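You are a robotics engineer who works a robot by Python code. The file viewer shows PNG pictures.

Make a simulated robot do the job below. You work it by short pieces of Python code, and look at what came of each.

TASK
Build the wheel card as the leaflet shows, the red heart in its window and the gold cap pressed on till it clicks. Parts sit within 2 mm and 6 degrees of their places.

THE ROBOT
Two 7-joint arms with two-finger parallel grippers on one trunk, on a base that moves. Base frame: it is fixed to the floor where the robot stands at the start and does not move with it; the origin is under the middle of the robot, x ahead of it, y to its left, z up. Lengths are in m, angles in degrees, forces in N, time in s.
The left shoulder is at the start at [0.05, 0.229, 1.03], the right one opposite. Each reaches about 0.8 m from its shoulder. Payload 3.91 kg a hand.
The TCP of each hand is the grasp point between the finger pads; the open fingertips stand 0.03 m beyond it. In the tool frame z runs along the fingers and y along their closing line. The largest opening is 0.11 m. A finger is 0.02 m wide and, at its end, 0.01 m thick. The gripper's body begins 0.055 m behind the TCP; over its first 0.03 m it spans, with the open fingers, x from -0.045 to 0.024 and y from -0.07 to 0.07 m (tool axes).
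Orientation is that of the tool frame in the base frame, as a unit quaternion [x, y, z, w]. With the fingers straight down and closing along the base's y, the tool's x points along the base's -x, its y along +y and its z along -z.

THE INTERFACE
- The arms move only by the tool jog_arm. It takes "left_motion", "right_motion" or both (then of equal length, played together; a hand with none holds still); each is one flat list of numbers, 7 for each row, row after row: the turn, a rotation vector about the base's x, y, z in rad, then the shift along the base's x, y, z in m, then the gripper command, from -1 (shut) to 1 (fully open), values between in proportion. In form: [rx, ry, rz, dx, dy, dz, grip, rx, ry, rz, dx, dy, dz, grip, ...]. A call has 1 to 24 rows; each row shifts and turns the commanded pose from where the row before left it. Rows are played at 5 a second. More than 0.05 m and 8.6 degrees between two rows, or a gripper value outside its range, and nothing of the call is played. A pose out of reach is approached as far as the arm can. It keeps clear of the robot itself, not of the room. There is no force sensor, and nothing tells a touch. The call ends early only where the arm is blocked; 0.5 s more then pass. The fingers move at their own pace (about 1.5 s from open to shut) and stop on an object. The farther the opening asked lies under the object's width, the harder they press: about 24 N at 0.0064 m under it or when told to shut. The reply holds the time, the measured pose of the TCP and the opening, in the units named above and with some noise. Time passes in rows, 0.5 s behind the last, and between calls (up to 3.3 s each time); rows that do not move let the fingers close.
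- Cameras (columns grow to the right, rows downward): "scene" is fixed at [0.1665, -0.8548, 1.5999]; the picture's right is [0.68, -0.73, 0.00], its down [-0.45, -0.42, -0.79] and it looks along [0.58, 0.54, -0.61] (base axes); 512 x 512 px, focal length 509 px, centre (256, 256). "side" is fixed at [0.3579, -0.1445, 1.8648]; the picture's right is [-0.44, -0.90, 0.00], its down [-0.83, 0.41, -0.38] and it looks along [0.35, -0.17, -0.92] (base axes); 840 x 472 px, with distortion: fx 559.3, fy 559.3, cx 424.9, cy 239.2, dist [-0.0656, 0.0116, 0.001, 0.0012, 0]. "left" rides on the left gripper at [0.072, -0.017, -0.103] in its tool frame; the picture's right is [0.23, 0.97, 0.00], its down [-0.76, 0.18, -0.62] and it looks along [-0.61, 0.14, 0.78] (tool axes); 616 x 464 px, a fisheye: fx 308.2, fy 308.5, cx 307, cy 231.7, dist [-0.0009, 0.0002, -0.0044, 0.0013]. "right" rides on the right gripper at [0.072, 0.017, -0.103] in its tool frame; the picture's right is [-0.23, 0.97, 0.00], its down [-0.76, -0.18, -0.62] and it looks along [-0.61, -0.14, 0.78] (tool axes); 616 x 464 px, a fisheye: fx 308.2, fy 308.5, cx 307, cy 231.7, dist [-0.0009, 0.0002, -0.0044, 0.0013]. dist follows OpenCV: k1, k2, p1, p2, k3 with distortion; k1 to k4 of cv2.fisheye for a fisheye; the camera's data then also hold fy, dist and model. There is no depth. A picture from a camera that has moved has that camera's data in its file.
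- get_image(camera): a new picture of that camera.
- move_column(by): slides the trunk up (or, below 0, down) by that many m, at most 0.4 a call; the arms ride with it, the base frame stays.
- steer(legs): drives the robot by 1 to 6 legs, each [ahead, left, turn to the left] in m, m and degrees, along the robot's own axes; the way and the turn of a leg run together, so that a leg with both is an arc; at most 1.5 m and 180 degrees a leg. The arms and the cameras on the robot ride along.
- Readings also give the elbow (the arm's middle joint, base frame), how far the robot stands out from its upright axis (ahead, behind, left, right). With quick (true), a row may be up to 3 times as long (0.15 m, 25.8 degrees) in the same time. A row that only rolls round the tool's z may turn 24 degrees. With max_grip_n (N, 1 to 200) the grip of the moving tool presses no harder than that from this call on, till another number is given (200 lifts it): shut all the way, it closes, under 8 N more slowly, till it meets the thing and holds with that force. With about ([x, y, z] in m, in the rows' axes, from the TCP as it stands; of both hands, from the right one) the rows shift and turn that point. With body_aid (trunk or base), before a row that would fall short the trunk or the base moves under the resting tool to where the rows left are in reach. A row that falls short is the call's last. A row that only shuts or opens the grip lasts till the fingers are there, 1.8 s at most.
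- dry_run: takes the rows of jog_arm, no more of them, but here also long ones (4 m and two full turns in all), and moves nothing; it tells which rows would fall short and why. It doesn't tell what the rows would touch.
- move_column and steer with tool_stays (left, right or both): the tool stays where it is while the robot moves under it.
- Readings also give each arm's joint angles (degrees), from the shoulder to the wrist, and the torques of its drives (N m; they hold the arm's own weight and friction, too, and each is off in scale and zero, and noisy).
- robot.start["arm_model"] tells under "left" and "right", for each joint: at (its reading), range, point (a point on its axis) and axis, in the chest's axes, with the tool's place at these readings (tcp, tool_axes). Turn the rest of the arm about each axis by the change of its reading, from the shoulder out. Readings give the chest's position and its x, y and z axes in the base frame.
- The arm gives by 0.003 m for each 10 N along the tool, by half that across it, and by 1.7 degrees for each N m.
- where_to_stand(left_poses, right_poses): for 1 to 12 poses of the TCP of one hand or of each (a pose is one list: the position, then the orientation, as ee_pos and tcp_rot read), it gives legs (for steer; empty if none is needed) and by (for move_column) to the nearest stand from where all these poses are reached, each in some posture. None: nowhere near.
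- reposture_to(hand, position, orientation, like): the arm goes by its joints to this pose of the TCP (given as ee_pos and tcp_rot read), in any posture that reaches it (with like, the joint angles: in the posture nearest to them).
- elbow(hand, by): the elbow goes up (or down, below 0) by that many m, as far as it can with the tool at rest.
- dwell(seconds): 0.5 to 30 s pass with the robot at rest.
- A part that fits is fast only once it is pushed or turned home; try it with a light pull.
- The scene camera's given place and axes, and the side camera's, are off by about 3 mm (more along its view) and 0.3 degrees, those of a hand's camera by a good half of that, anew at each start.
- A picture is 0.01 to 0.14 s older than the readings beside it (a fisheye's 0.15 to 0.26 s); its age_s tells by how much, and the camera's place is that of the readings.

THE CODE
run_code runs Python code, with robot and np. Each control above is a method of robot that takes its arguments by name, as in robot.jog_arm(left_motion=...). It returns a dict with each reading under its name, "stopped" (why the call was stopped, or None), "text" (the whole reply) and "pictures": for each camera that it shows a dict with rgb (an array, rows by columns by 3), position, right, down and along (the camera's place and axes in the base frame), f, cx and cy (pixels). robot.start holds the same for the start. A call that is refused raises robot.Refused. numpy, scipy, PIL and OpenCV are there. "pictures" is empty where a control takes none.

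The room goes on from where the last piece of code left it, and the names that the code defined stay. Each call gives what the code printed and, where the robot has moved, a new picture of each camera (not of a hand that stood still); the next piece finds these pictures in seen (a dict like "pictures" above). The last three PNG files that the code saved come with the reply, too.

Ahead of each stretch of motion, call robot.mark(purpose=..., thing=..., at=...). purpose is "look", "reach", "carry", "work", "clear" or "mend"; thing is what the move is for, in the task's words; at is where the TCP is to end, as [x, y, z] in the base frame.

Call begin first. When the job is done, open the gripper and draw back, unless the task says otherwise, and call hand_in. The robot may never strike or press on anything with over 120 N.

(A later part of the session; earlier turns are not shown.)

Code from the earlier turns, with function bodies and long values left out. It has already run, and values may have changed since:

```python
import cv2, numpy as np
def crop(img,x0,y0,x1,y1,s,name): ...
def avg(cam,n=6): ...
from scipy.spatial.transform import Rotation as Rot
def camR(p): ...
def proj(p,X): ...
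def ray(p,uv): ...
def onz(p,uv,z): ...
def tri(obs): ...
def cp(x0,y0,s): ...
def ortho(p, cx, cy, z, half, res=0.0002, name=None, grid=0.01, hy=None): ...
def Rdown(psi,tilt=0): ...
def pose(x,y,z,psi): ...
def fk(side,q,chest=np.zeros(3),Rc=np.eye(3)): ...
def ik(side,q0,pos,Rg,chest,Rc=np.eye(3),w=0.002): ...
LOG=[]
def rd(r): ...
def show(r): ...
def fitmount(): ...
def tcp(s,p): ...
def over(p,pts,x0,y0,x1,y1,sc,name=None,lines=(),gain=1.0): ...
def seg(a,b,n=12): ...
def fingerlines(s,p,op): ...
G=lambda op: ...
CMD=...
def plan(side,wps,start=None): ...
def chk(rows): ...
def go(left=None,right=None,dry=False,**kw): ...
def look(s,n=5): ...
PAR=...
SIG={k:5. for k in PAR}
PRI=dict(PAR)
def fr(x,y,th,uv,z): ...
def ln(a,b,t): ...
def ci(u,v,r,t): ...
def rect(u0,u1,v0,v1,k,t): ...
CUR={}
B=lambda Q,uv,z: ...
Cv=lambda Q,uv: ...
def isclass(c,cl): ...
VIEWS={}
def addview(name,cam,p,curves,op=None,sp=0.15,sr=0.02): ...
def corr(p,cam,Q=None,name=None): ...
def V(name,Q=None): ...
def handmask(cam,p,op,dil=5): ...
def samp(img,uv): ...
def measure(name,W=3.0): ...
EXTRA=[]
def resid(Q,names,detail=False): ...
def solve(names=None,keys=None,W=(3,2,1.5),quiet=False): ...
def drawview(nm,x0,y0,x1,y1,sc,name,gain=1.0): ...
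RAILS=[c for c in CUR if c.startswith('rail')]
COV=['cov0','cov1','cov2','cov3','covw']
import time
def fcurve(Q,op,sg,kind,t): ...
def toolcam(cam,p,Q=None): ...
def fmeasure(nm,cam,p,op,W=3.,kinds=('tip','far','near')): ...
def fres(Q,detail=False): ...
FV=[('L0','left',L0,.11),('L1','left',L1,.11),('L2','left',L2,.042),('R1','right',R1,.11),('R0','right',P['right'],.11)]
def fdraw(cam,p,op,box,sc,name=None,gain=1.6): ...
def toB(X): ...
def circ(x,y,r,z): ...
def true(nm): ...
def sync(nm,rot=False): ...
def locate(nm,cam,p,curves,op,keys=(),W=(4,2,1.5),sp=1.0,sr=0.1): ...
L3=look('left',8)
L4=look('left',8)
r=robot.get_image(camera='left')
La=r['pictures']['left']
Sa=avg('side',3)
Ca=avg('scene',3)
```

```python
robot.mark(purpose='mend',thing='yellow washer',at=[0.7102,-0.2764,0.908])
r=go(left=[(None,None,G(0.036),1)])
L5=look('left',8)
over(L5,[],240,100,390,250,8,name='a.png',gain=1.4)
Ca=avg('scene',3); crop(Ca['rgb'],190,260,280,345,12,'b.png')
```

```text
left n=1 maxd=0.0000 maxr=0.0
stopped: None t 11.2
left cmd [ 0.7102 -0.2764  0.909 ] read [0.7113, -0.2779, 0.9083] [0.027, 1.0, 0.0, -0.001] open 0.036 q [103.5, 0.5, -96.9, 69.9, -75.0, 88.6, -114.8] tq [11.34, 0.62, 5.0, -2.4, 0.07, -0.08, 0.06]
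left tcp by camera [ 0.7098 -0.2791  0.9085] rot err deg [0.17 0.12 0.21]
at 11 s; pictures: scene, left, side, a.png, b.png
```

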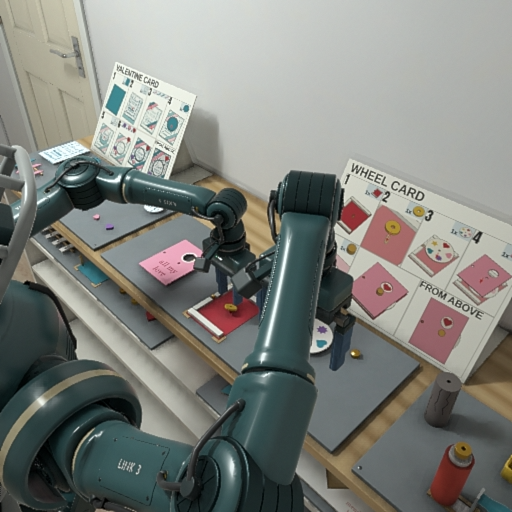

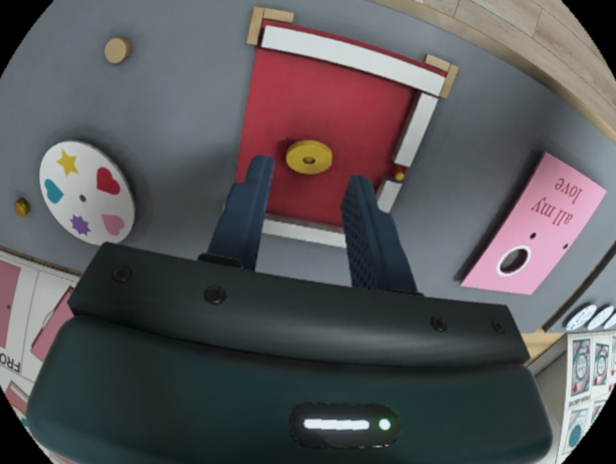

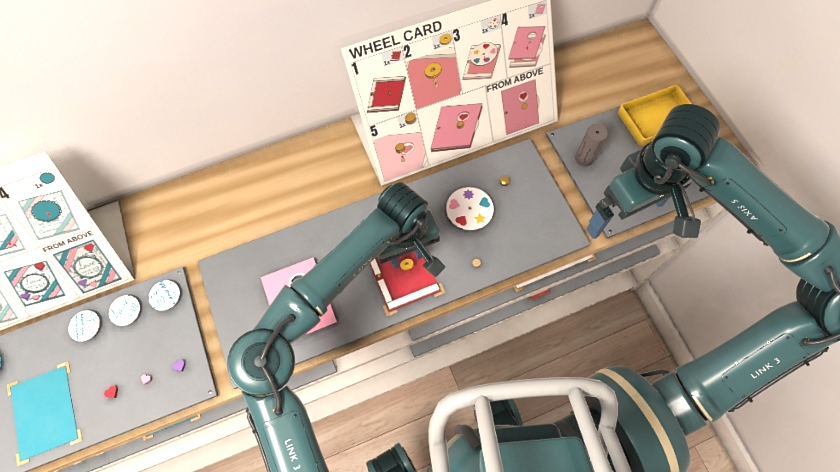

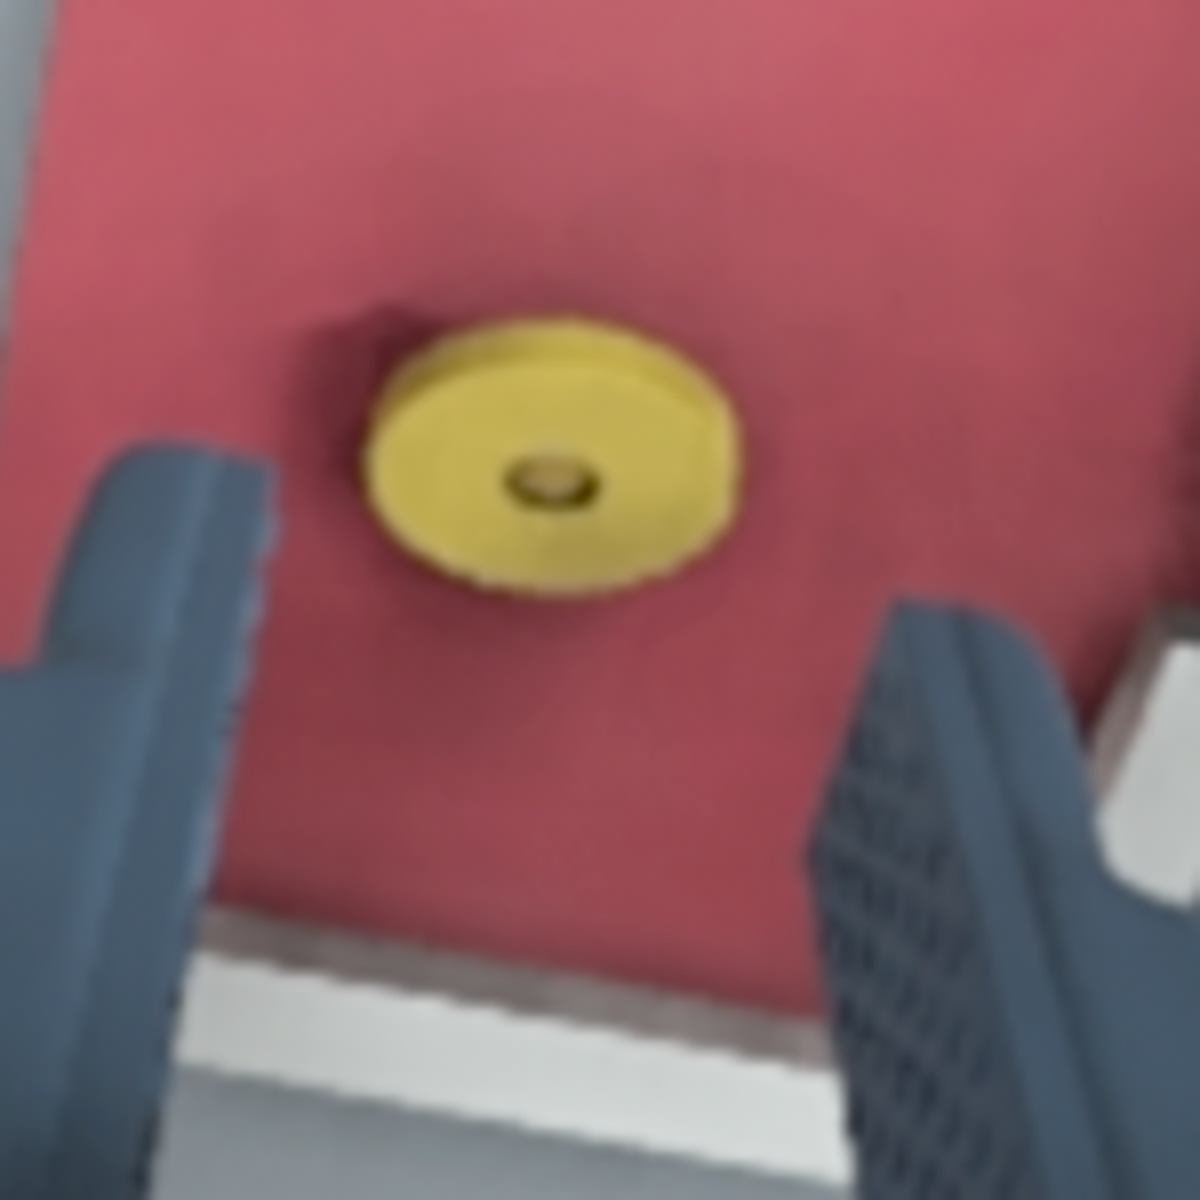

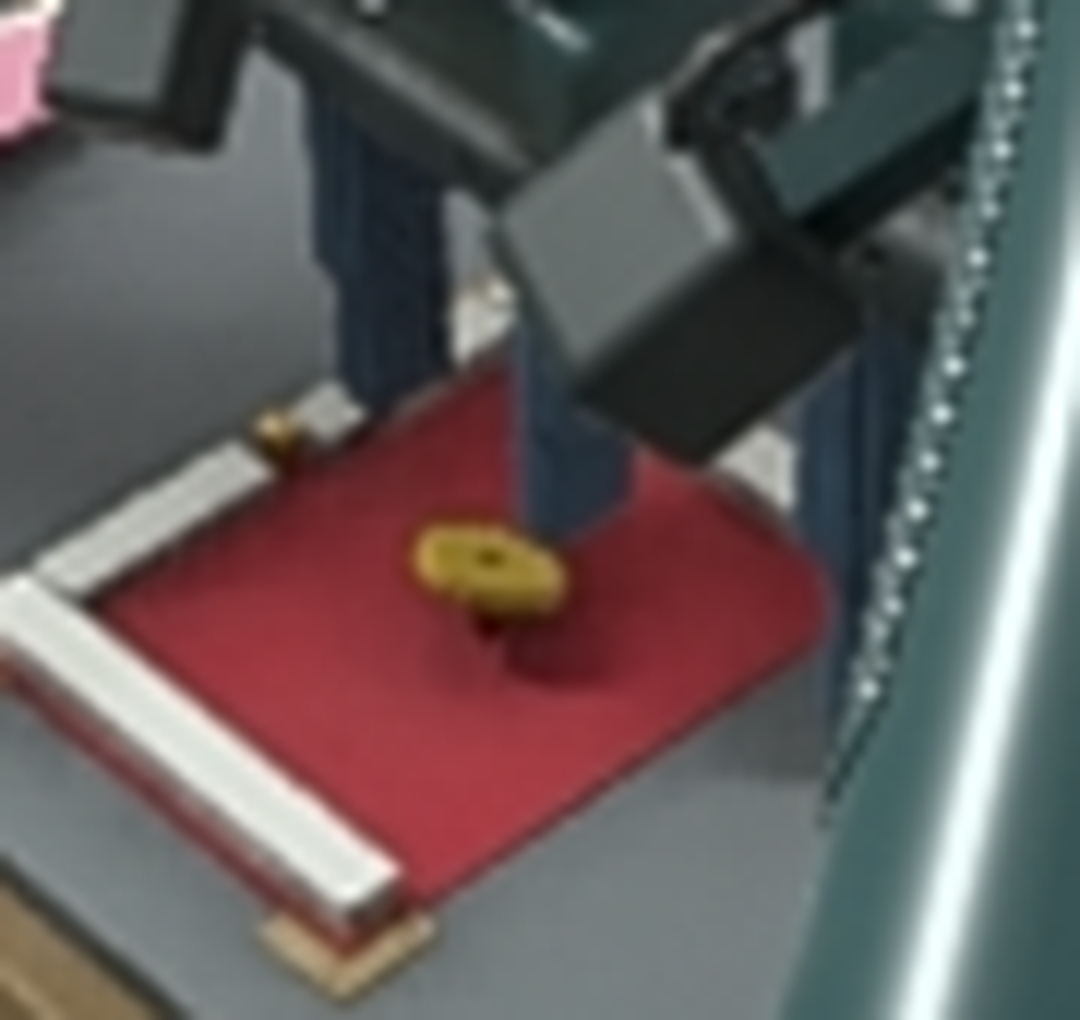

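```python
locate('L5','left',L5,RAILS+COV+['wheel','wood','pin2'],0.036)
VIEWS['L4']['curves'].remove('pin')
print(true('L5')[0])
def tcirc(c,tilt,r,dz=0):
    Rw=Rot.from_rotvec(np.radians([tilt[0],tilt[1],0])).as_matrix()
    pts=np.c_[ci(0,0,r,np.linspace(0,1,60)),np.full(60,dz)]
    return (pts@Rw.T+c)/1000
l5=cp(240,100,8); ca=cp(190,260,12)
Xw,e=tri([(V('L5'),l5(552,480)),(V('C0'),ca(491,557))]); print(Xw,e)
c=np.array([PAR['bx']+.6,PAR['by'],848.])
for nm,(p,box,sc) in {'a.png':(V('L5'),(270,120,350,190),14),'b.png':(dict(V('C0'),rgb=Ca['rgb']),(215,292,247,322),30)}.items():
    over(p,[],*box,sc,name=nm,gain=1.4,lines=[tcirc(c,(2,23),12.8),tcirc(c,(2,23),12.8,-3),tcirc(c,(2,23),3.5),CUR['pin'][0](PAR,np.linspace(0,1,30))])
```

```text
L5 347 rms 0.25 med 0.12 [np.float64(0.42), np.float64(2.59), np.float64(-0.8), np.float64(0.05), np.float64(0.05), np.float64(-0.06)]

[ 0.71011862 -0.27648749  0.90763736]
[ 0.71110162 -0.27618157  0.84998294] [array([-0.2 ,  0.37]), array([-0.09,  0.06])]
at 11 s; pictures: a.png, b.png
```

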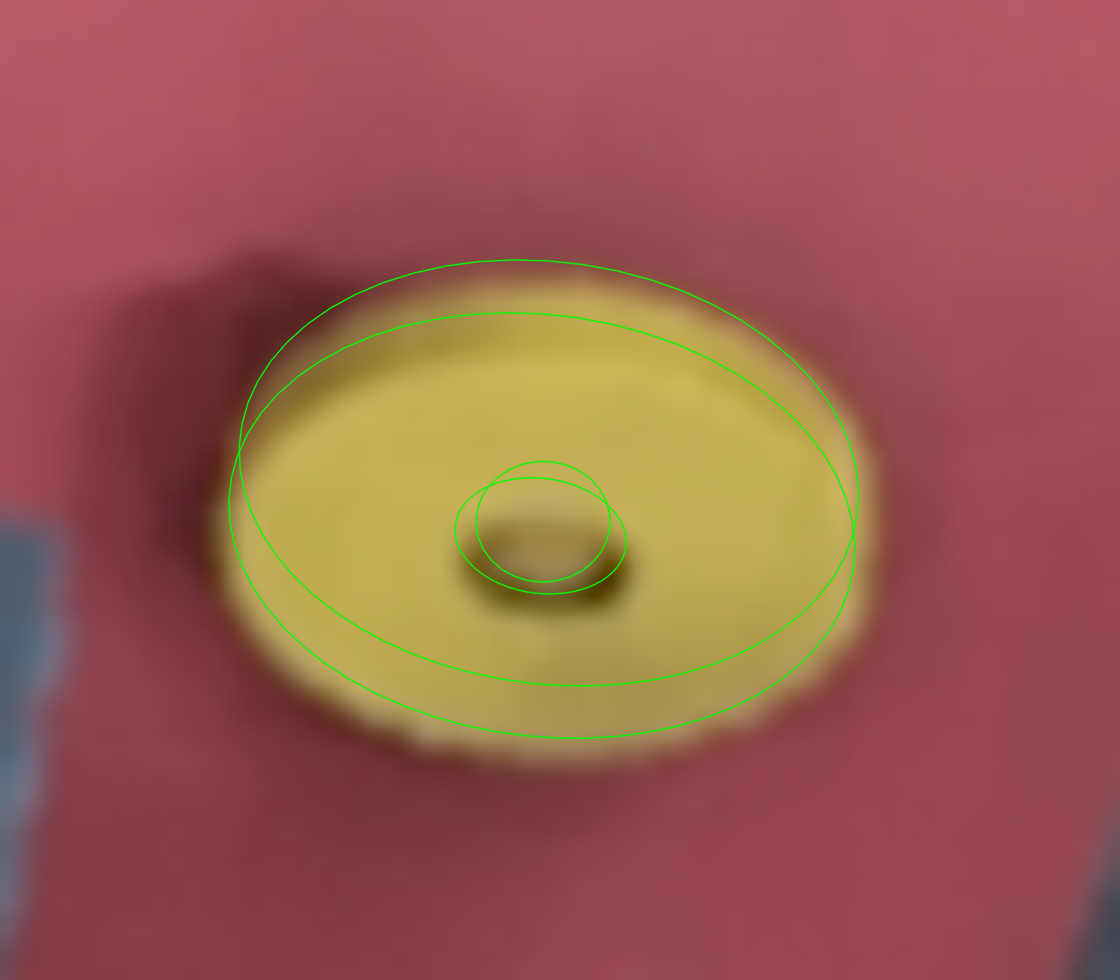

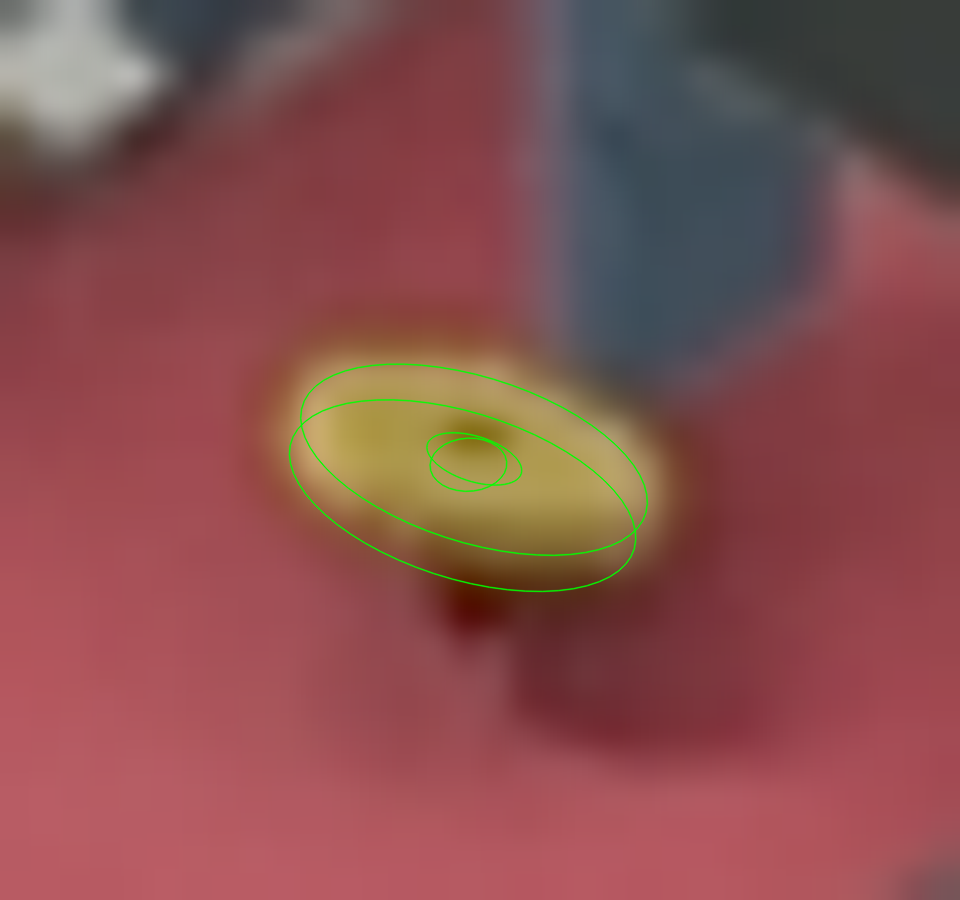

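```python
sync('L5')
robot.mark(purpose='mend',thing='yellow washer',at=[0.7102,-0.2764,0.869])
r=go(left=[([0.7098,-0.2764,0.891],None,G(0.012),3),([0.7098,-0.2764,0.880],None,None,5),([0.7100,-0.2764,0.869],None,None,4)])
L6=look('left',8)
locate('L6','left',L6,RAILS+COV+['wheel','wood','pin2'],0.012,W=(5,2,1.5))
print(true('L6')[0])
over(L6,[],240,110,390,260,8,name='a.png',gain=1.4)
Ca=avg('scene',3); crop(Ca['rgb'],190,260,280,345,12,'b.png')
```

```text
sync left cmd [ 0.7102 -0.2764  0.909 ] true [ 0.7101 -0.2765  0.9076] rot [0.21 0.17 0.15]
left n=12 maxd=0.0073 maxr=0.0
stopped: None t 13.9
left cmd [ 0.71   -0.2764  0.869 ] read [0.7106, -0.2781, 0.8692] [0.028, 1.0, 0.0, 0.0] open 0.0123 q [101.0, 0.7, -100.2, 71.4, -76.3, 84.2, -114.2] tq [11.24, 0.34, 4.67, -1.8, -0.04, -0.09, 0.09]
left tcp by camera [ 0.7096 -0.2771  0.8692] rot err deg [0.12 0.1  0.25]
L6 266 rms 0.28 med 0.11 [np.float64(0.41), np.float64(1.15), np.float64(0.79), np.float64(0.07), np.float64(0.04), np.float64(-0.12)]

[ 0.7099601  -0.27598064  0.86995351]
at 14 s; pictures: scene, left, side, a.png, b.png
```

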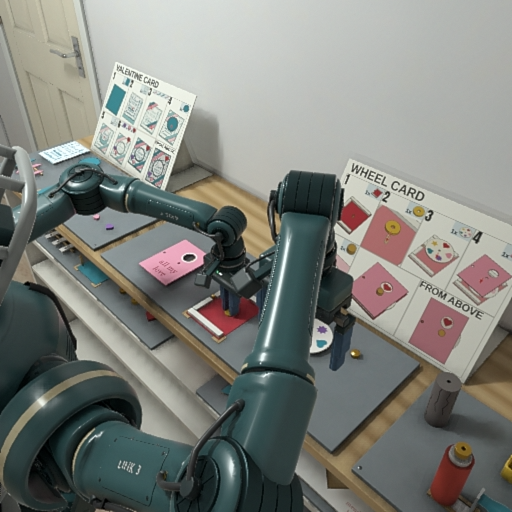

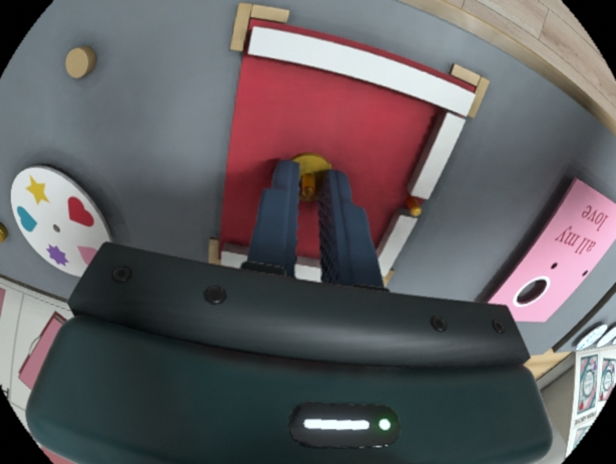

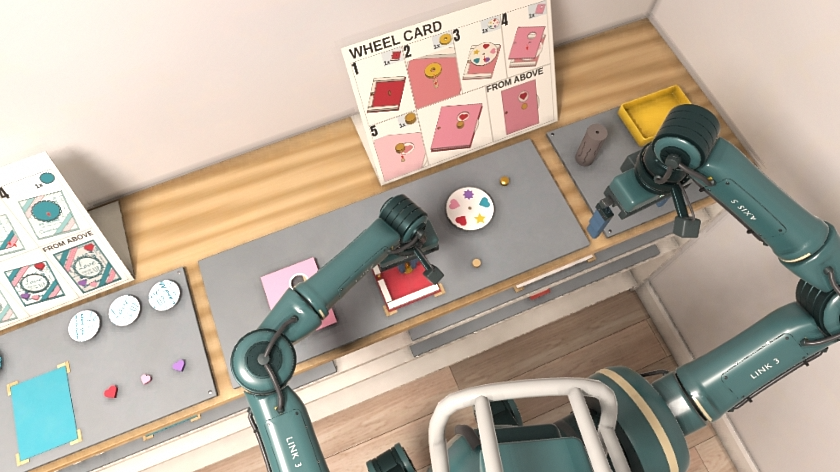

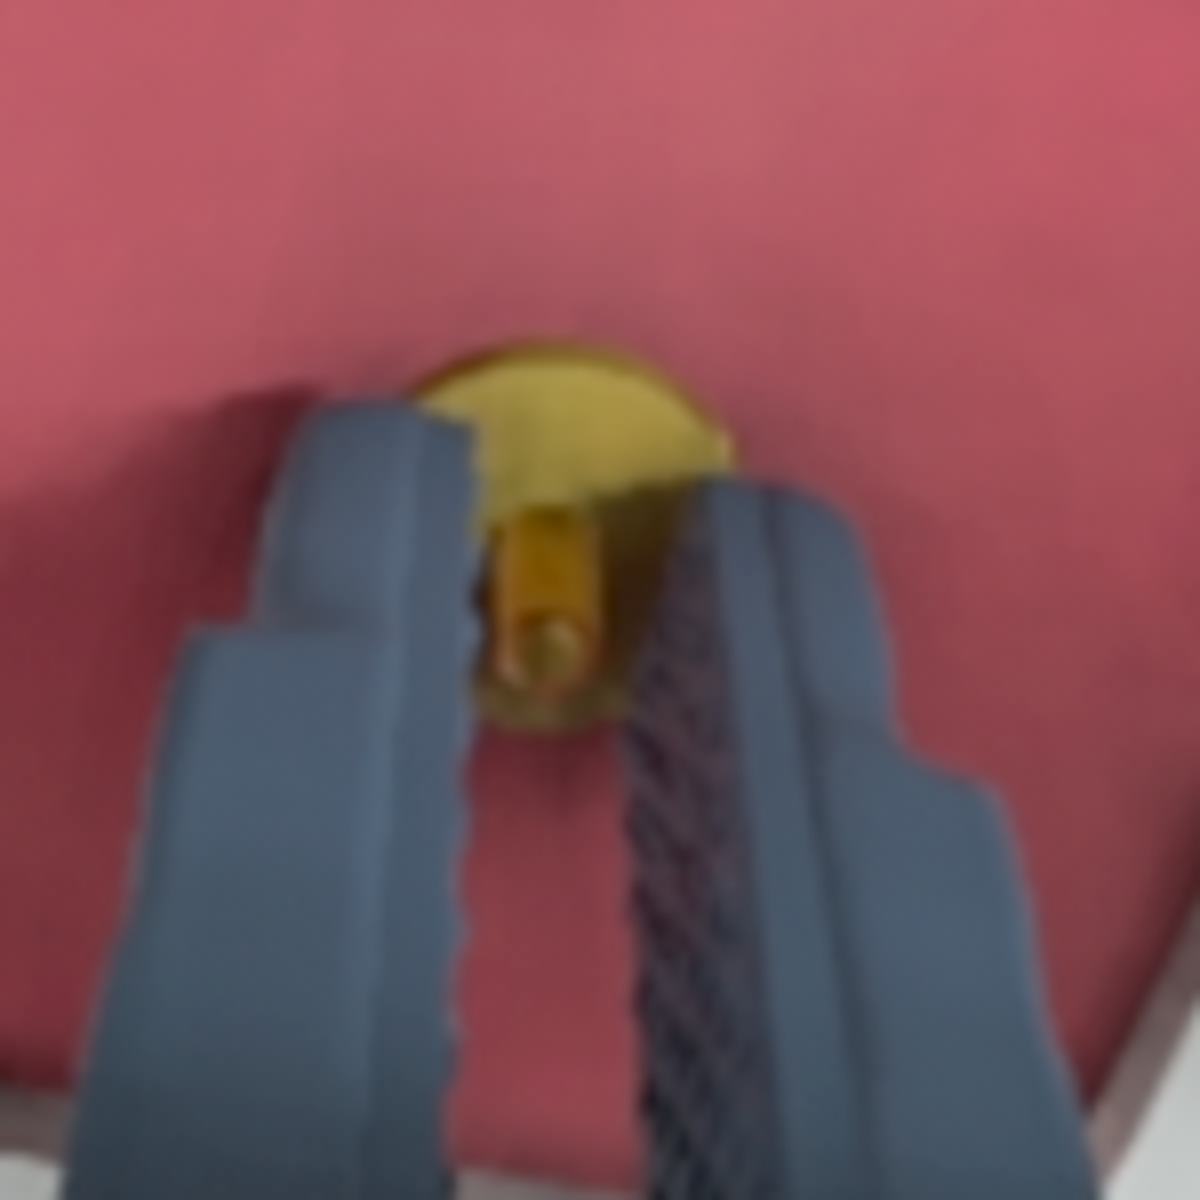

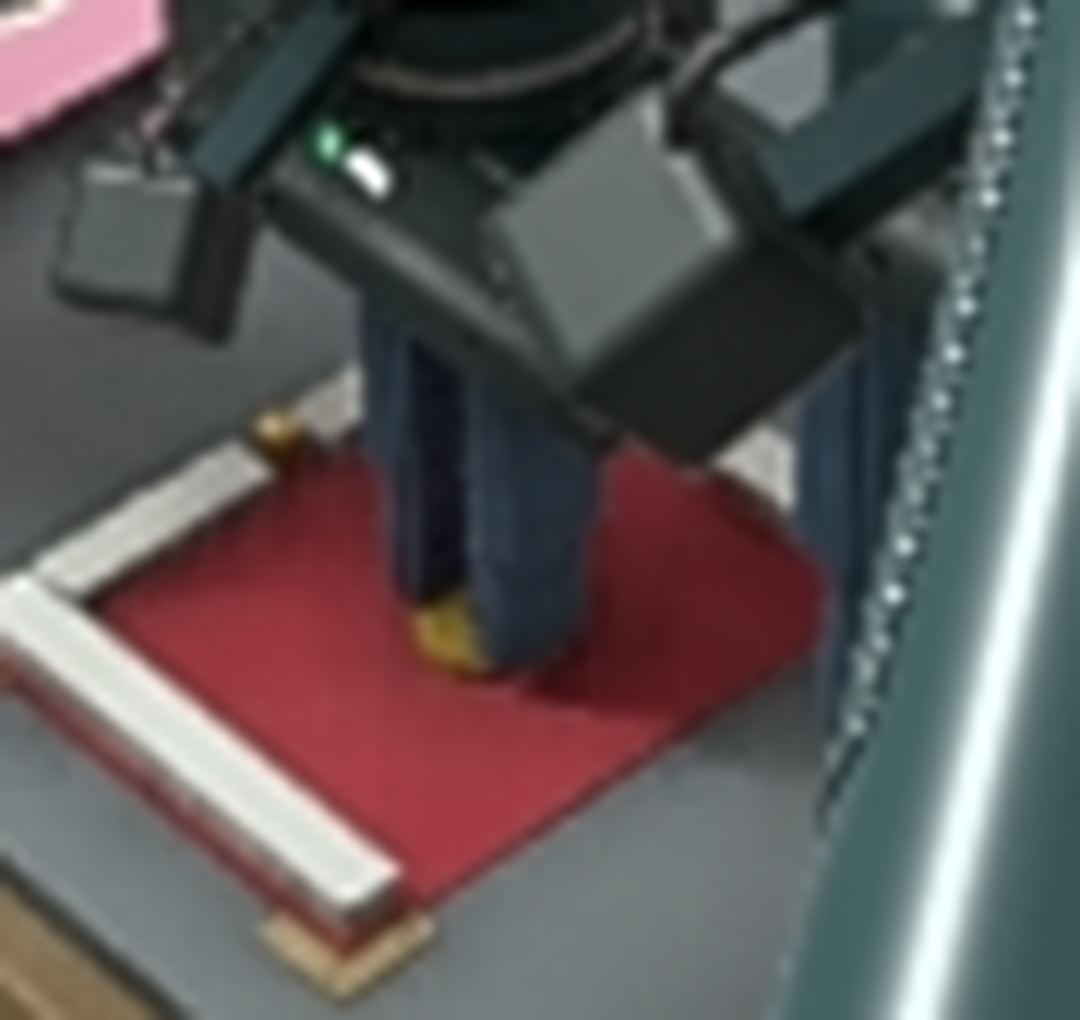

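```python
def wheel_shapes(pc,cx,cy,z,res=0.0002,mask=None):
    im=ortho(pc,cx,cy,z,0.05,res,grid=0).astype(float); n=im.shape[0]
    xs=0.05-(np.arange(n)+.5)*res; XX,YY=np.meshgrid(xs,xs,indexing='ij'); rr=np.hypot(XX,YY)
    hsv=cv2.cvtColor(im.astype(np.uint8),cv2.COLOR_RGB2HSV).astype(float); h,s,v=hsv[...,0]*2,hsv[...,1]/255,hsv[...,2]
    ring=(rr>0.017)&(rr<0.045); out={}
    for nm,m in {'red':((h>335)|(h<15))&(s>0.45),'yellow':(h>35)&(h<65)&(s>0.35),'teal':(h>165)&(h<200)&(s>0.35)&(v>90),'purple':(h>255)&(h<300)&(s>0.22),'pink':(h>320)&(h<355)&(s>0.13)&(s<0.42)}.items():
        m=cv2.morphologyEx((m&ring).astype(np.uint8),cv2.MORPH_OPEN,np.ones((9,9),np.uint8))
        k,lab,st,_=cv2.connectedComponentsWithStats(m)
        if k>1:
            j=1+st[1:,4].argmax(); mm=lab==j; x,y=XX[mm].mean(),YY[mm].mean()
            out[nm]=(round(np.degrees(np.arctan2(y,x)),1),round(np.hypot(x,y)*1000,1),round(mm.sum()*(res*1000)**2))
    return out
for nm in('S0','C0','L1','L5'): print(nm,wheel_shapes(V(nm),PAR['wx']/1000,PAR['wy']/1000,PAR['wz']/1000))
w=[([0.767,-0.444,0.93],Rdown(-13),1.0,10),([0.767,-0.444,0.863],None,None,4)]
go(right=w,dry=True)
w=[([0.767,-0.444,0.90],Rdown(-13),1.0,8),([0.71,-0.276,0.90],Rdown(-138),None,15),([0.71,-0.276,0.863],None,None,1)]
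rows,_=plan('right',w); print(robot.dry_run(right_motion=[float(x) for x in rows.ravel()])['text'])
ch=np.array([0.2309,-0.2196,1.0304])
q=np.array([100,30,-98,90,-80,88,-125.])
for pos,psi in (([0.767,-0.444,0.93],-13),([0.767,-0.444,0.863],-13),([0.71,-0.276,0.90],-138),([0.71,-0.276,0.863],-138),([0.792,-0.54,0.863],-138),([0.792,-0.54,0.863],-93),([0.71,-0.276,0.87],-93)):
    q,e=ik('right',q,np.array(pos),Rdown(psi).as_matrix(),ch); print(pos,psi,q.round(0),round(e,3),fk('right',q,ch)[2][3].round(3))
```

```text
S0 {'red': (np.float64(121.4), np.float64(32.9), 277), 'yellow': (np.float64(-165.9), np.float64(30.8), 194), 'teal': (np.float64(-94.0), np.float64(33.2), 257), 'purple': (np.float64(-22.8), np.float64(31.3), 220), 'pink': (np.float64(49.0), np.float64(33.1), 269)}
C0 {'red': (np.float64(120.9), np.float64(33.1), 232), 'yellow': (np.float64(-166.4), np.float64(30.5), 184), 'teal': (np.float64(-94.1), np.float64(33.2), 247), 'purple': (np.float64(-22.4), np.float64(31.4), 195), 'pink': (np.float64(49.0), np.float64(33.4), 332)}
L1 {'red': (np.float64(121.6), np.float64(32.8), 270), 'yellow': (np.float64(-165.9), np.float64(30.9), 199), 'teal': (np.float64(-94.1), np.float64(33.5), 289), 'purple': (np.float64(-23.2), np.float64(31.5), 248), 'pink': (np.float64(48.7), np.float64(33.0), 347)}
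L5 {'red': (np.float64(121.6), np.float64(32.9), 307), 'yellow': (np.float64(-166.3), np.float64(31.0), 221), 'teal': (np.float64(-94.4), np.float64(33.3), 309), 'purple': (np.float64(-23.0), np.float64(31.3), 263), 'pink': (np.float64(49.0), np.float64(33.0), 368)}
right n=14 maxd=0.0455 maxr=1.9
every row is in reach
right hand would fall short: row 11, 12, 13, 14, 15, 16, 17, 18, 19, 20, 21, 22, 23, 24 (row 11: joint 1, 2 at its end (1 is at the shoulder); short by 0.015 m and 7.0 degrees; no clear posture reaches the last pose from here; it does with the base 0.071 m ahead and 0.071 to the left; it does with the tool turned by [22.0, 20.0, 0.0] degrees about the base axes; with body_aid the robot looks for a place from which the rows are in reach)
[0.767, -0.444, 0.93] -13 [ 105.   38.  -97.   80.  -79.   94. -126.] 0.0 [ 0.528 -0.625  1.095]
[0.767, -0.444, 0.863] -13 [  99.   39. -100.   82.  -82.   87. -125.] 0.0 [ 0.531 -0.629  1.067]
[0.71, -0.276, 0.9] -138 [ 113.   19. -110.   88.  -68.   79.   21.] 0.002 [ 0.56  -0.532  1.139]
[0.71, -0.276, 0.863] -138 [ 109.   19. -112.   89.  -71.   75.   22.] 0.0 [ 0.566 -0.531  1.122]
[0.792, -0.54, 0.863] -138 [ 107.   42. -116.   71.  -73.   81.  -18.] 0.0 [ 0.513 -0.645  1.094]
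[0.792, -0.54, 0.863] -93 [ 106.   43. -114.   71.  -75.   82.  -62.] 0.001 [ 0.513 -0.647  1.088]
[0.71, -0.276, 0.87] -93 [ 109.   19. -110.   89.  -72.   78.  -22.] 0.0 [ 0.566 -0.534  1.119]
at 14 s; pictures: scene, side
```

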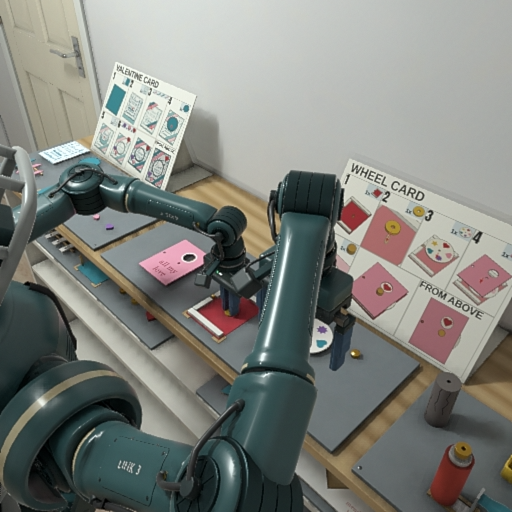

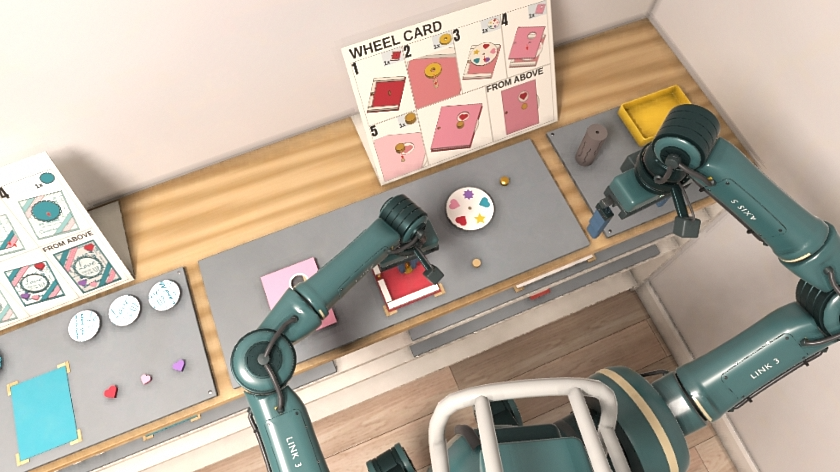

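```python
q0=np.array(LOG[-1]['right_joint angles'])
for z in (0.96,):
    q1,e=ik('right',np.array([105,38,-97,80,-79,94,-126.]),np.array([0.767,-0.444,z]),Rdown(-13.5).as_matrix(),ch); print(q1.round(1))
    for s in np.linspace(0,1,11):
        p,R,pts=fk('right',q0+(q1-q0)*s,ch); print(round(s,1),p.round(3),R[:,2].round(2),'elbow',pts[3].round(3),'wrist',pts[5].round(3))
print('bottle top',tri([(V('S0'),(668,160)),(V('C0'),(464,450))]),'log',tri([(V('S0'),(597,132)),(V('C0'),(449,381))]))
```

```text
[ 107.6   37.4  -96.1   77.5  -77.4   97.5 -126.2]
0.0 [ 0.549 -0.58   1.124] [-0. -0. -1.] elbow [ 0.302 -0.708  1.201] wrist [ 0.55  -0.58   1.314]
0.1 [ 0.548 -0.631  1.103] [ 0.05  0.14 -0.99] elbow [ 0.279 -0.731  1.159] wrist [ 0.538 -0.657  1.291]
0.2 [ 0.554 -0.664  1.069] [ 0.09  0.28 -0.96] elbow [ 0.272 -0.748  1.113] wrist [ 0.537 -0.717  1.251]
0.3 [ 0.57  -0.677  1.028] [ 0.1   0.4  -0.91] elbow [ 0.282 -0.757  1.068] wrist [ 0.551 -0.752  1.202]
0.4 [ 0.597 -0.668  0.989] [ 0.08  0.49 -0.87] elbow [ 0.307 -0.758  1.03 ] wrist [ 0.581 -0.76   1.154]
0.5 [ 0.631 -0.639  0.957] [ 0.04  0.54 -0.84] elbow [ 0.345 -0.751  1.004] wrist [ 0.623 -0.742  1.117]
0.6 [ 0.666 -0.596  0.937] [-0.02  0.55 -0.84] elbow [ 0.39  -0.737  0.993] wrist [ 0.67  -0.7    1.096]
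0.7 [ 0.698 -0.548  0.928] [-0.07  0.49 -0.87] elbow [ 0.436 -0.716  1.   ] wrist [ 0.712 -0.642  1.093]
0.8 [ 0.724 -0.502  0.93 ] [-0.1   0.38 -0.92] elbow [ 0.478 -0.689  1.023] wrist [ 0.743 -0.574  1.104]
0.9 [ 0.746 -0.465  0.94 ] [-0.08  0.21 -0.97] elbow [ 0.51  -0.657  1.059] wrist [ 0.761 -0.506  1.125]
1.0 [ 0.767 -0.444  0.96 ] [ 0.  0. -1.] elbow [ 0.528 -0.621  1.106] wrist [ 0.767 -0.444  1.15 ]
bottle top (array([ 0.64747352, -0.79857364,  0.95440823]), [array([ 0.11, -1.27]), array([-1.46,  0.94])]) log (array([ 0.76906776, -0.72474751,  0.92899688]), [array([ 0.05, -0.46]), array([-0.46,  0.31])])
at 14 s; pictures: none, as the robot has not moved
```

```python
sync('L6')
robot.mark(purpose='clear',thing='yellow washer',at=[0.778,-0.063,0.91])
r=go(left=[([0.7105,-0.275,0.895],None,G(0.03),3),([0.745,-0.16,0.925],None,1.0,4),([0.778,-0.063,0.91],Rot.from_rotvec(np.radians([-0.18,-0.12,-0.12]))*Rdown(-3.47),1.0,5)])
L7=look('left',8)
robot.mark(purpose='reach',thing='wheel',at=[0.767,-0.444,0.863])
q1,e=ik('right',np.array([105,38,-97,80,-79,94,-126.]),np.array([0.76,-0.444,1.01]),Rdown(-13.5).as_matrix(),ch)
r=robot.reposture_to(hand='right',position=[0.76,-0.444,1.01],orientation=[float(x) for x in Rdown(-13.5).as_quat()],like=[float(x) for x in q1])
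LOG.append(r); print(r['text'])
CMD['right']=[np.array([0.76,-0.444,1.01]),Rdown(-13.5),1.0]
R2=look('right',8)
```

```text
sync left cmd [ 0.71   -0.2764  0.869 ] true [ 0.71  -0.276  0.87 ] rot [0.19 0.14 0.13]
left n=12 maxd=0.0403 maxr=0.1
stopped: None t 16.7
left cmd [ 0.778 -0.063  0.91 ] read [0.7791, -0.0644, 0.9076] [0.028, 1.0, -0.002, 0.001] open 0.1099 q [103.8, 27.9, -99.8, 74.9, -77.4, 89.9, -137.4] tq [11.81, -1.01, 4.95, -2.57, -0.02, -0.09, 0.11]
left tcp by camera [ 0.7778 -0.0648  0.9081] rot err deg [0.13 0.12 0.26]
time: 21.8
left_ee_pos: [0.7792, -0.0648, 0.9081]
left_tcp_rot: [0.034, 0.999, -0.002, 0.0]
left_opening: 0.1099
left_joint angles: [104.1, 27.8, -100.4, 74.9, -77.0, 89.5, -137.9]
left_joint torques: [12.25, -0.25, 5.12, -2.11, 0.04, -0.05, 0.05]
left_elbow: [0.5567, 0.1359, 1.0988]
right_ee_pos: [0.7604, -0.4437, 1.0115]
right_tcp_rot: [0.115, 0.993, 0.0, -0.001]
right_opening: 0.1102
right_joint angles: [110.2, 36.3, -91.1, 74.7, -76.9, 104.8, -126.6]
right_joint torques: [14.38, -1.86, 5.74, -1.32, 0.04, -0.03, 0.02]
right_elbow: [0.5239, -0.6178, 1.1191]
trunk travel left (down, up): [-0.25, 0.253]
robot x, y, heading: [0.2312, -0.2207, 0.1]
stands out: [0.596, 0.295, 0.424, 0.459]
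chest position: [0.2306, -0.2191, 1.031]
chest axes: [[1.0, 0.0014, 0.0001], [-0.0014, 1.0, 0.0001], [-0.0001, -0.0001, 1.0]]
right tcp by camera [ 0.7603 -0.4447  1.011 ] rot err deg [-0.12  0.05  0.31]
at 22 s; pictures: scene, right, left, side
```

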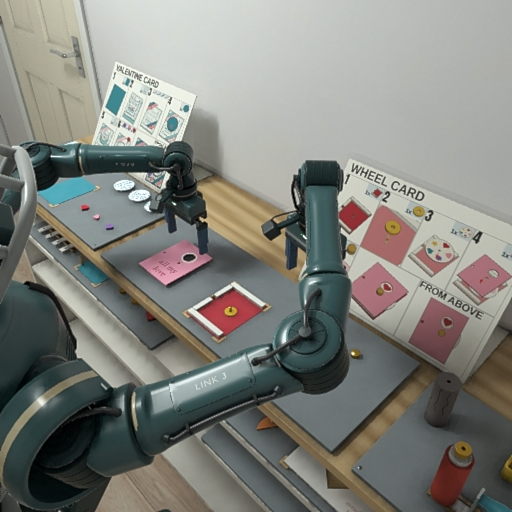

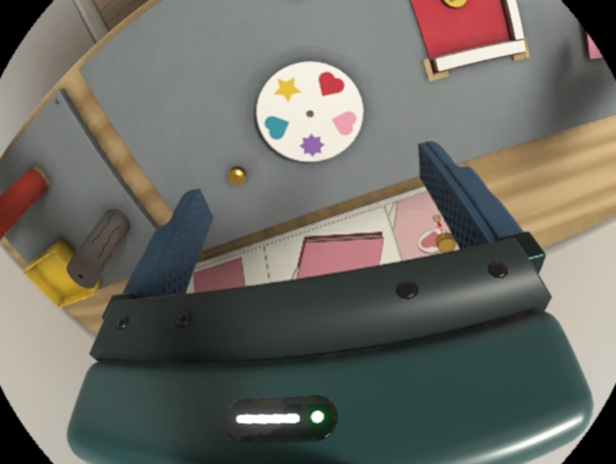

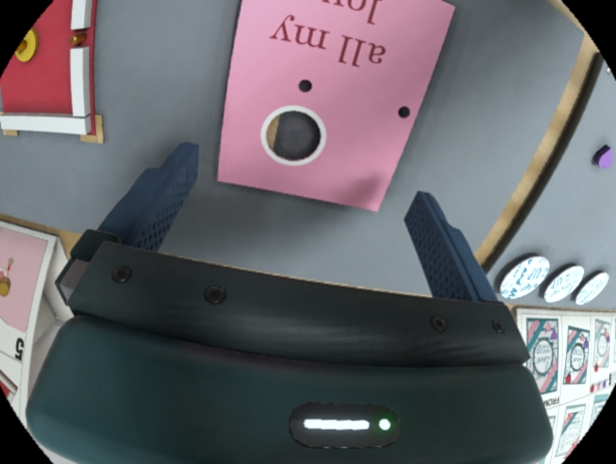

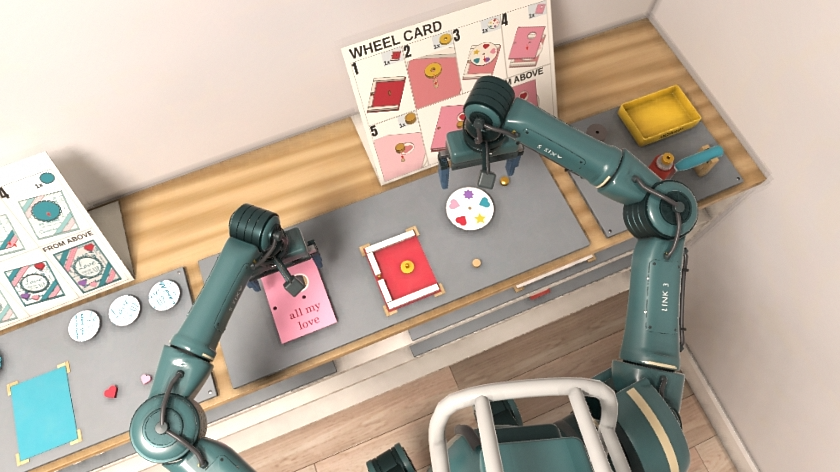

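```python
L8=look('left',8)
def solve(names=None,keys=None,W=(3,2,1.5),quiet=False,it=3,extra=True):
    names=names or list(VIEWS); keys=keys or list(PAR); idx={k:i for i,k in enumerate(keys)}
    pr=np.array([PRI[k] for k in keys]); sg=np.array([SIG[k] for k in keys])
    class Spy(dict):
        def __getitem__(s,k): s.used.add(k); return dict.__getitem__(s,k)
    def vres(Q,nm):
        v=VIEWS[nm]; pc=V(nm,Q); Xs=np.vstack([CUR[cn][0](Q,o[0]) for cn,o in v['obs'].items()])
        ue,nu,wt=v['cat']; return (((ue-proj(pc,Xs))*nu).sum(1)-Q[v['cam']+'b'])*wt/0.3
    for w in W:
        blocks=[]
        for nm in names:
            measure(nm,w); v=VIEWS[nm]
            if v['obs']:
                v['cat']=[np.concatenate([o[k] for o in v['obs'].values()]) for k in(1,2,3)]
                blocks.append(lambda Q,nm=nm:vres(Q,nm))
        if extra: blocks+=EXTRA
        used=[]
        for b in blocks:
            s=Spy(PAR); s.used=set(); b(s); used.append([k for k in s.used if k in idx])
        for _ in range(it):
            x=np.array([PAR[k] for k in keys]); H=np.diag(1/sg**2); g=(x-pr)/sg**2
            for b,ks in zip(blocks,used):
                if not ks: continue
                e=np.atleast_1d(b(PAR)); J=np.zeros((len(e),len(ks)))
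                for j,k in enumerate(ks):
                    Q=dict(PAR); Q[k]+=1e-3; J[:,j]=(b(Q)-e)/1e-3
                wv=1/(1+(e/1.5)**2); ii=[idx[k] for k in ks]
                H[np.ix_(ii,ii)]+=J.T@(J*wv[:,None]); g[ii]+=J.T@(e*wv)
            PAR.update(zip(keys,(x-np.linalg.solve(H,g)).tolist()))
    sd=dict(zip(keys,np.sqrt(np.diag(np.linalg.inv(H)))))
    if not quiet:
        for nm in names:
            if VIEWS[nm]['obs']:
                e=vres(PAR,nm)*0.3; print(nm,len(e),'rms %.2f'%e.std(),[round(PAR[nm+'_%d'%i],2) for i in range(6)],'sd',[round(float(sd.get(nm+'_%d'%i,0)),2) for i in range(6)])
        print(', '.join('%s=%.2f(%.2f)'%(k,PAR[k],sd[k]) for k in keys if '_' not in k and sd[k]<0.9*SIG[k]))
    return sd
for k,v in dict(cu=70.,cv0=-42.,cv1=66.,ch2=58.).items(): PRI[k]=v; SIG[k]=0.15
for k,v in dict(sx=710.2,sy=-276.4,sz=836.5).items(): PAR[k]=PRI[k]=v; SIG[k]=3.
CUR['wash2']=(lambda Q,t:fr(Q['sx'],Q['sy'],0,ci(0,0,Q['ar'],t),Q['sz']),36,'yellow',1,True)
for nm,v in VIEWS.items():
    if v['cam'] in('left','right'):
        for i in range(6): SIG[nm+'_%d'%i]=0.8 if i<3 else 0.12
VIEWS['L3']['curves'].remove('pin')
locate('L7','left',L7,RAILS+COV+['covh','covh2','wash2'],0.11,W=(6,3,1.5),sp=0.8,sr=0.12)
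locate('L8','left',L8,RAILS+COV+['covh','covh2','wash2'],0.11,W=(6,3,1.5),sp=0.8,sr=0.12)
locate('R2','right',R2,RAILS+['wheel','wheelh'],0.11,W=(6,3,1.5),sp=0.8,sr=0.12)
S2=avg('side',4); C2=avg('scene',4)
FV+=[('L4','left',L4,None),('L5','left',L5,.036),('L6','left',L6,.012),('L8','left',L8,.11),('R2','right',R2,.11)]
FV=[a for a in FV if a[3] is not None]
for a in FV: fmeasure(*a,W=2)
t0=time.time(); solve(W=(2,1.5)); print(time.time()-t0)
for k,e in fres(PAR,True).items(): print(k,len(e),e.std().round(2),end='; ')
for nm in('L2','L3','L4','L5','L6','L7','L8','R2'): t,R=true(nm); print(nm,(t*1000).round(1),np.degrees((Rot.from_matrix(R)*Rdown(0).inv()).as_rotvec()).round(2))
drawview('L8',0,0,470,230,3.1,'a.png'); drawview('R2',200,0,560,200,4,'b.png')
```

```text
left tcp by camera [ 0.7786 -0.0645  0.9096] rot err deg [ 0.05  0.07 -0.15]
L7 251 rms 0.20 [-0.35, -1.71, 1.68, 0.01, 0.12, 0.0] sd [0.19, 0.13, 0.07, 0.03, 0.06, 0.02]

L8 249 rms 0.20 [0.0, 0.04, -0.51, 0.13, 0.13, -0.04] sd [0.19, 0.13, 0.07, 0.03, 0.06, 0.02]

R2 150 rms 0.10 [-0.45, 2.12, -1.2, 0.27, 0.07, -0.08] sd [0.44, 0.34, 0.2, 0.06, 0.09, 0.03]

S0 434 rms 0.12 [0.0, 0.0, -0.0, -0.0, -0.0, 0.0] sd [0.0, 0.0, 0.0, 0.0, 0.0, 0.0]
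C0 434 rms 0.09 [-0.0, 0.0, 0.0, -0.0, 0.0, -0.0] sd [0.0, 0.0, 0.0, 0.0, 0.0, 0.0]
L0 150 rms 0.14 [-0.72, 1.07, 0.9, 0.03, 0.03, 0.05] sd [0.58, 0.54, 0.55, 0.06, 0.07, 0.05]
L1 456 rms 0.12 [1.05, -1.23, -0.25, -0.08, -0.04, 0.01] sd [0.5, 0.37, 0.34, 0.05, 0.07, 0.04]
R1 349 rms 0.11 [0.55, -0.96, 0.49, -0.01, -0.11, -0.04] sd [0.51, 0.51, 0.54, 0.07, 0.09, 0.06]
L2 274 rms 0.12 [-0.96, -0.32, 0.7, -0.12, -0.04, 0.04] sd [0.3, 0.29, 0.28, 0.04, 0.06, 0.04]
L3 168 rms 0.11 [0.25, -0.68, 0.27, -0.09, 0.03, 0.02] sd [0.32, 0.29, 0.3, 0.05, 0.1, 0.04]
L4 334 rms 0.16 [0.06, 0.2, -0.94, 0.0, -0.05, -0.03] sd [0.28, 0.27, 0.27, 0.04, 0.05, 0.04]
L5 348 rms 0.14 [0.33, 1.72, -0.85, 0.02, 0.02, -0.03] sd [0.28, 0.27, 0.27, 0.04, 0.05, 0.04]
L6 267 rms 0.17 [0.18, 0.33, 0.63, 0.03, -0.02, -0.07] sd [0.28, 0.27, 0.27, 0.04, 0.06, 0.04]
L7 251 rms 0.12 [-0.65, -1.49, 1.23, -0.13, 0.01, 0.01] sd [0.34, 0.33, 0.29, 0.05, 0.07, 0.04]
L8 250 rms 0.12 [-0.3, 0.3, -0.99, -0.01, 0.01, -0.03] sd [0.34, 0.33, 0.29, 0.06, 0.07, 0.04]
R2 150 rms 0.10 [-0.19, 0.96, -1.2, 0.22, 0.05, -0.09] sd [0.51, 0.47, 0.36, 0.08, 0.1, 0.06]
bx=709.73(0.30), by=-277.16(0.31), bth=-3.44(0.05), zr=840.70(0.40), ru0=55.20(0.09), ru1=67.12(0.10), ruf0=55.17(0.11), ruf1=66.83(0.10), rv0=-38.73(0.15), rv1=63.06(0.16), lv0=52.75(0.15), lv1=63.58(0.16), lu0=6.61(0.06), zp=848.33(0.45), rp=2.71(0.07), p2v=57.23(0.36), p2u=-0.73(0.32), zp2=846.42(0.74), rp2=2.45(0.05), cx=739.07(0.32), cy=-73.04(0.31), cth=-3.48(0.05), cz=841.45(0.41), cu=69.93(0.07), cv0=-41.96(0.06), cv1=65.97(0.07), crh=3.61(0.04), ch2=58.00(0.08), cwu=30.98(0.06), crw=15.79(0.05), wx=766.45(0.36), wy=-444.99(0.34), wz=841.17(0.45), wr=48.02(0.07), wrh=3.44(0.11), ax=679.57(0.30), ay=-164.04(0.28), az=835.09(0.44), ar=12.78(0.04), arh=3.51(0.05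), ox=657.06(0.31), oy=-402.27(0.32), oz=837.96(0.44), orr=7.67(0.05), left0=-1.07(0.13), left1=-1.70(0.18), left2=0.08(0.22), left3=-0.10(0.05), left4=0.14(0.05), left5=-0.06(0.02), leftb=0.25(0.03), right0=-0.55(0.24), right1=-0.28(0.28), right2=-0.28(0.21), right3=0.00(0.10), right4=0.08(0.08), right5=-0.17(0.03), rightb=0.28(0.03), side0=-2.21(1.82), side1=-1.51(2.11), side2=1.14(0.88), side3=0.05(0.11), side4=0.04(0.09), side5=-0.19(0.05), sideb=0.28(0.03), scene0=-0.68(1.39), scene1=-1.95(1.58), scene2=-2.24(1.26), scene3=-0.11(0.08), scene4=0.09(0.07), scene5=0.10(0.06), sceneb=0.25(0.03), fw=9.70(0.07), fe=0.66(0.09), sx=709.55(0.35), sy=-276.08(1.55), sz=838.01(1.39)
8.584840297698975
L0 40 0.17; L1 46 0.15; L2 32 0.57; R1 44 0.12; R0 39 0.24; L5 30 0.55; L6 7 0.86; L8 36 0.14; R2 35 0.12; L2 [ 678.9 -167.5  926.8] [ 0.01 -0.14 -3.09]
L3 [ 679.7 -162.7  861.4] [ 0.09 -0.06 -3.1 ]
L4 [ 710.4 -276.9  907.5] [-0.17 -0.26 -3.1 ]
L5 [ 710.1 -277.4  907.6] [ 0.18  0.14 -3.11]
L6 [ 709.8 -276.8  869.9] [ 0.15  0.08 -3.13]
L7 [777.2 -66.5 909.3] [-0.18  0.   -3.32]
L8 [778.3 -64.3 908.6] [-0.14 -0.04 -3.77]
R2 [ 759.9 -443.4 1009.6] [  0.09   0.11 -13.28]
at 22 s; pictures: a.png, b.png
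```

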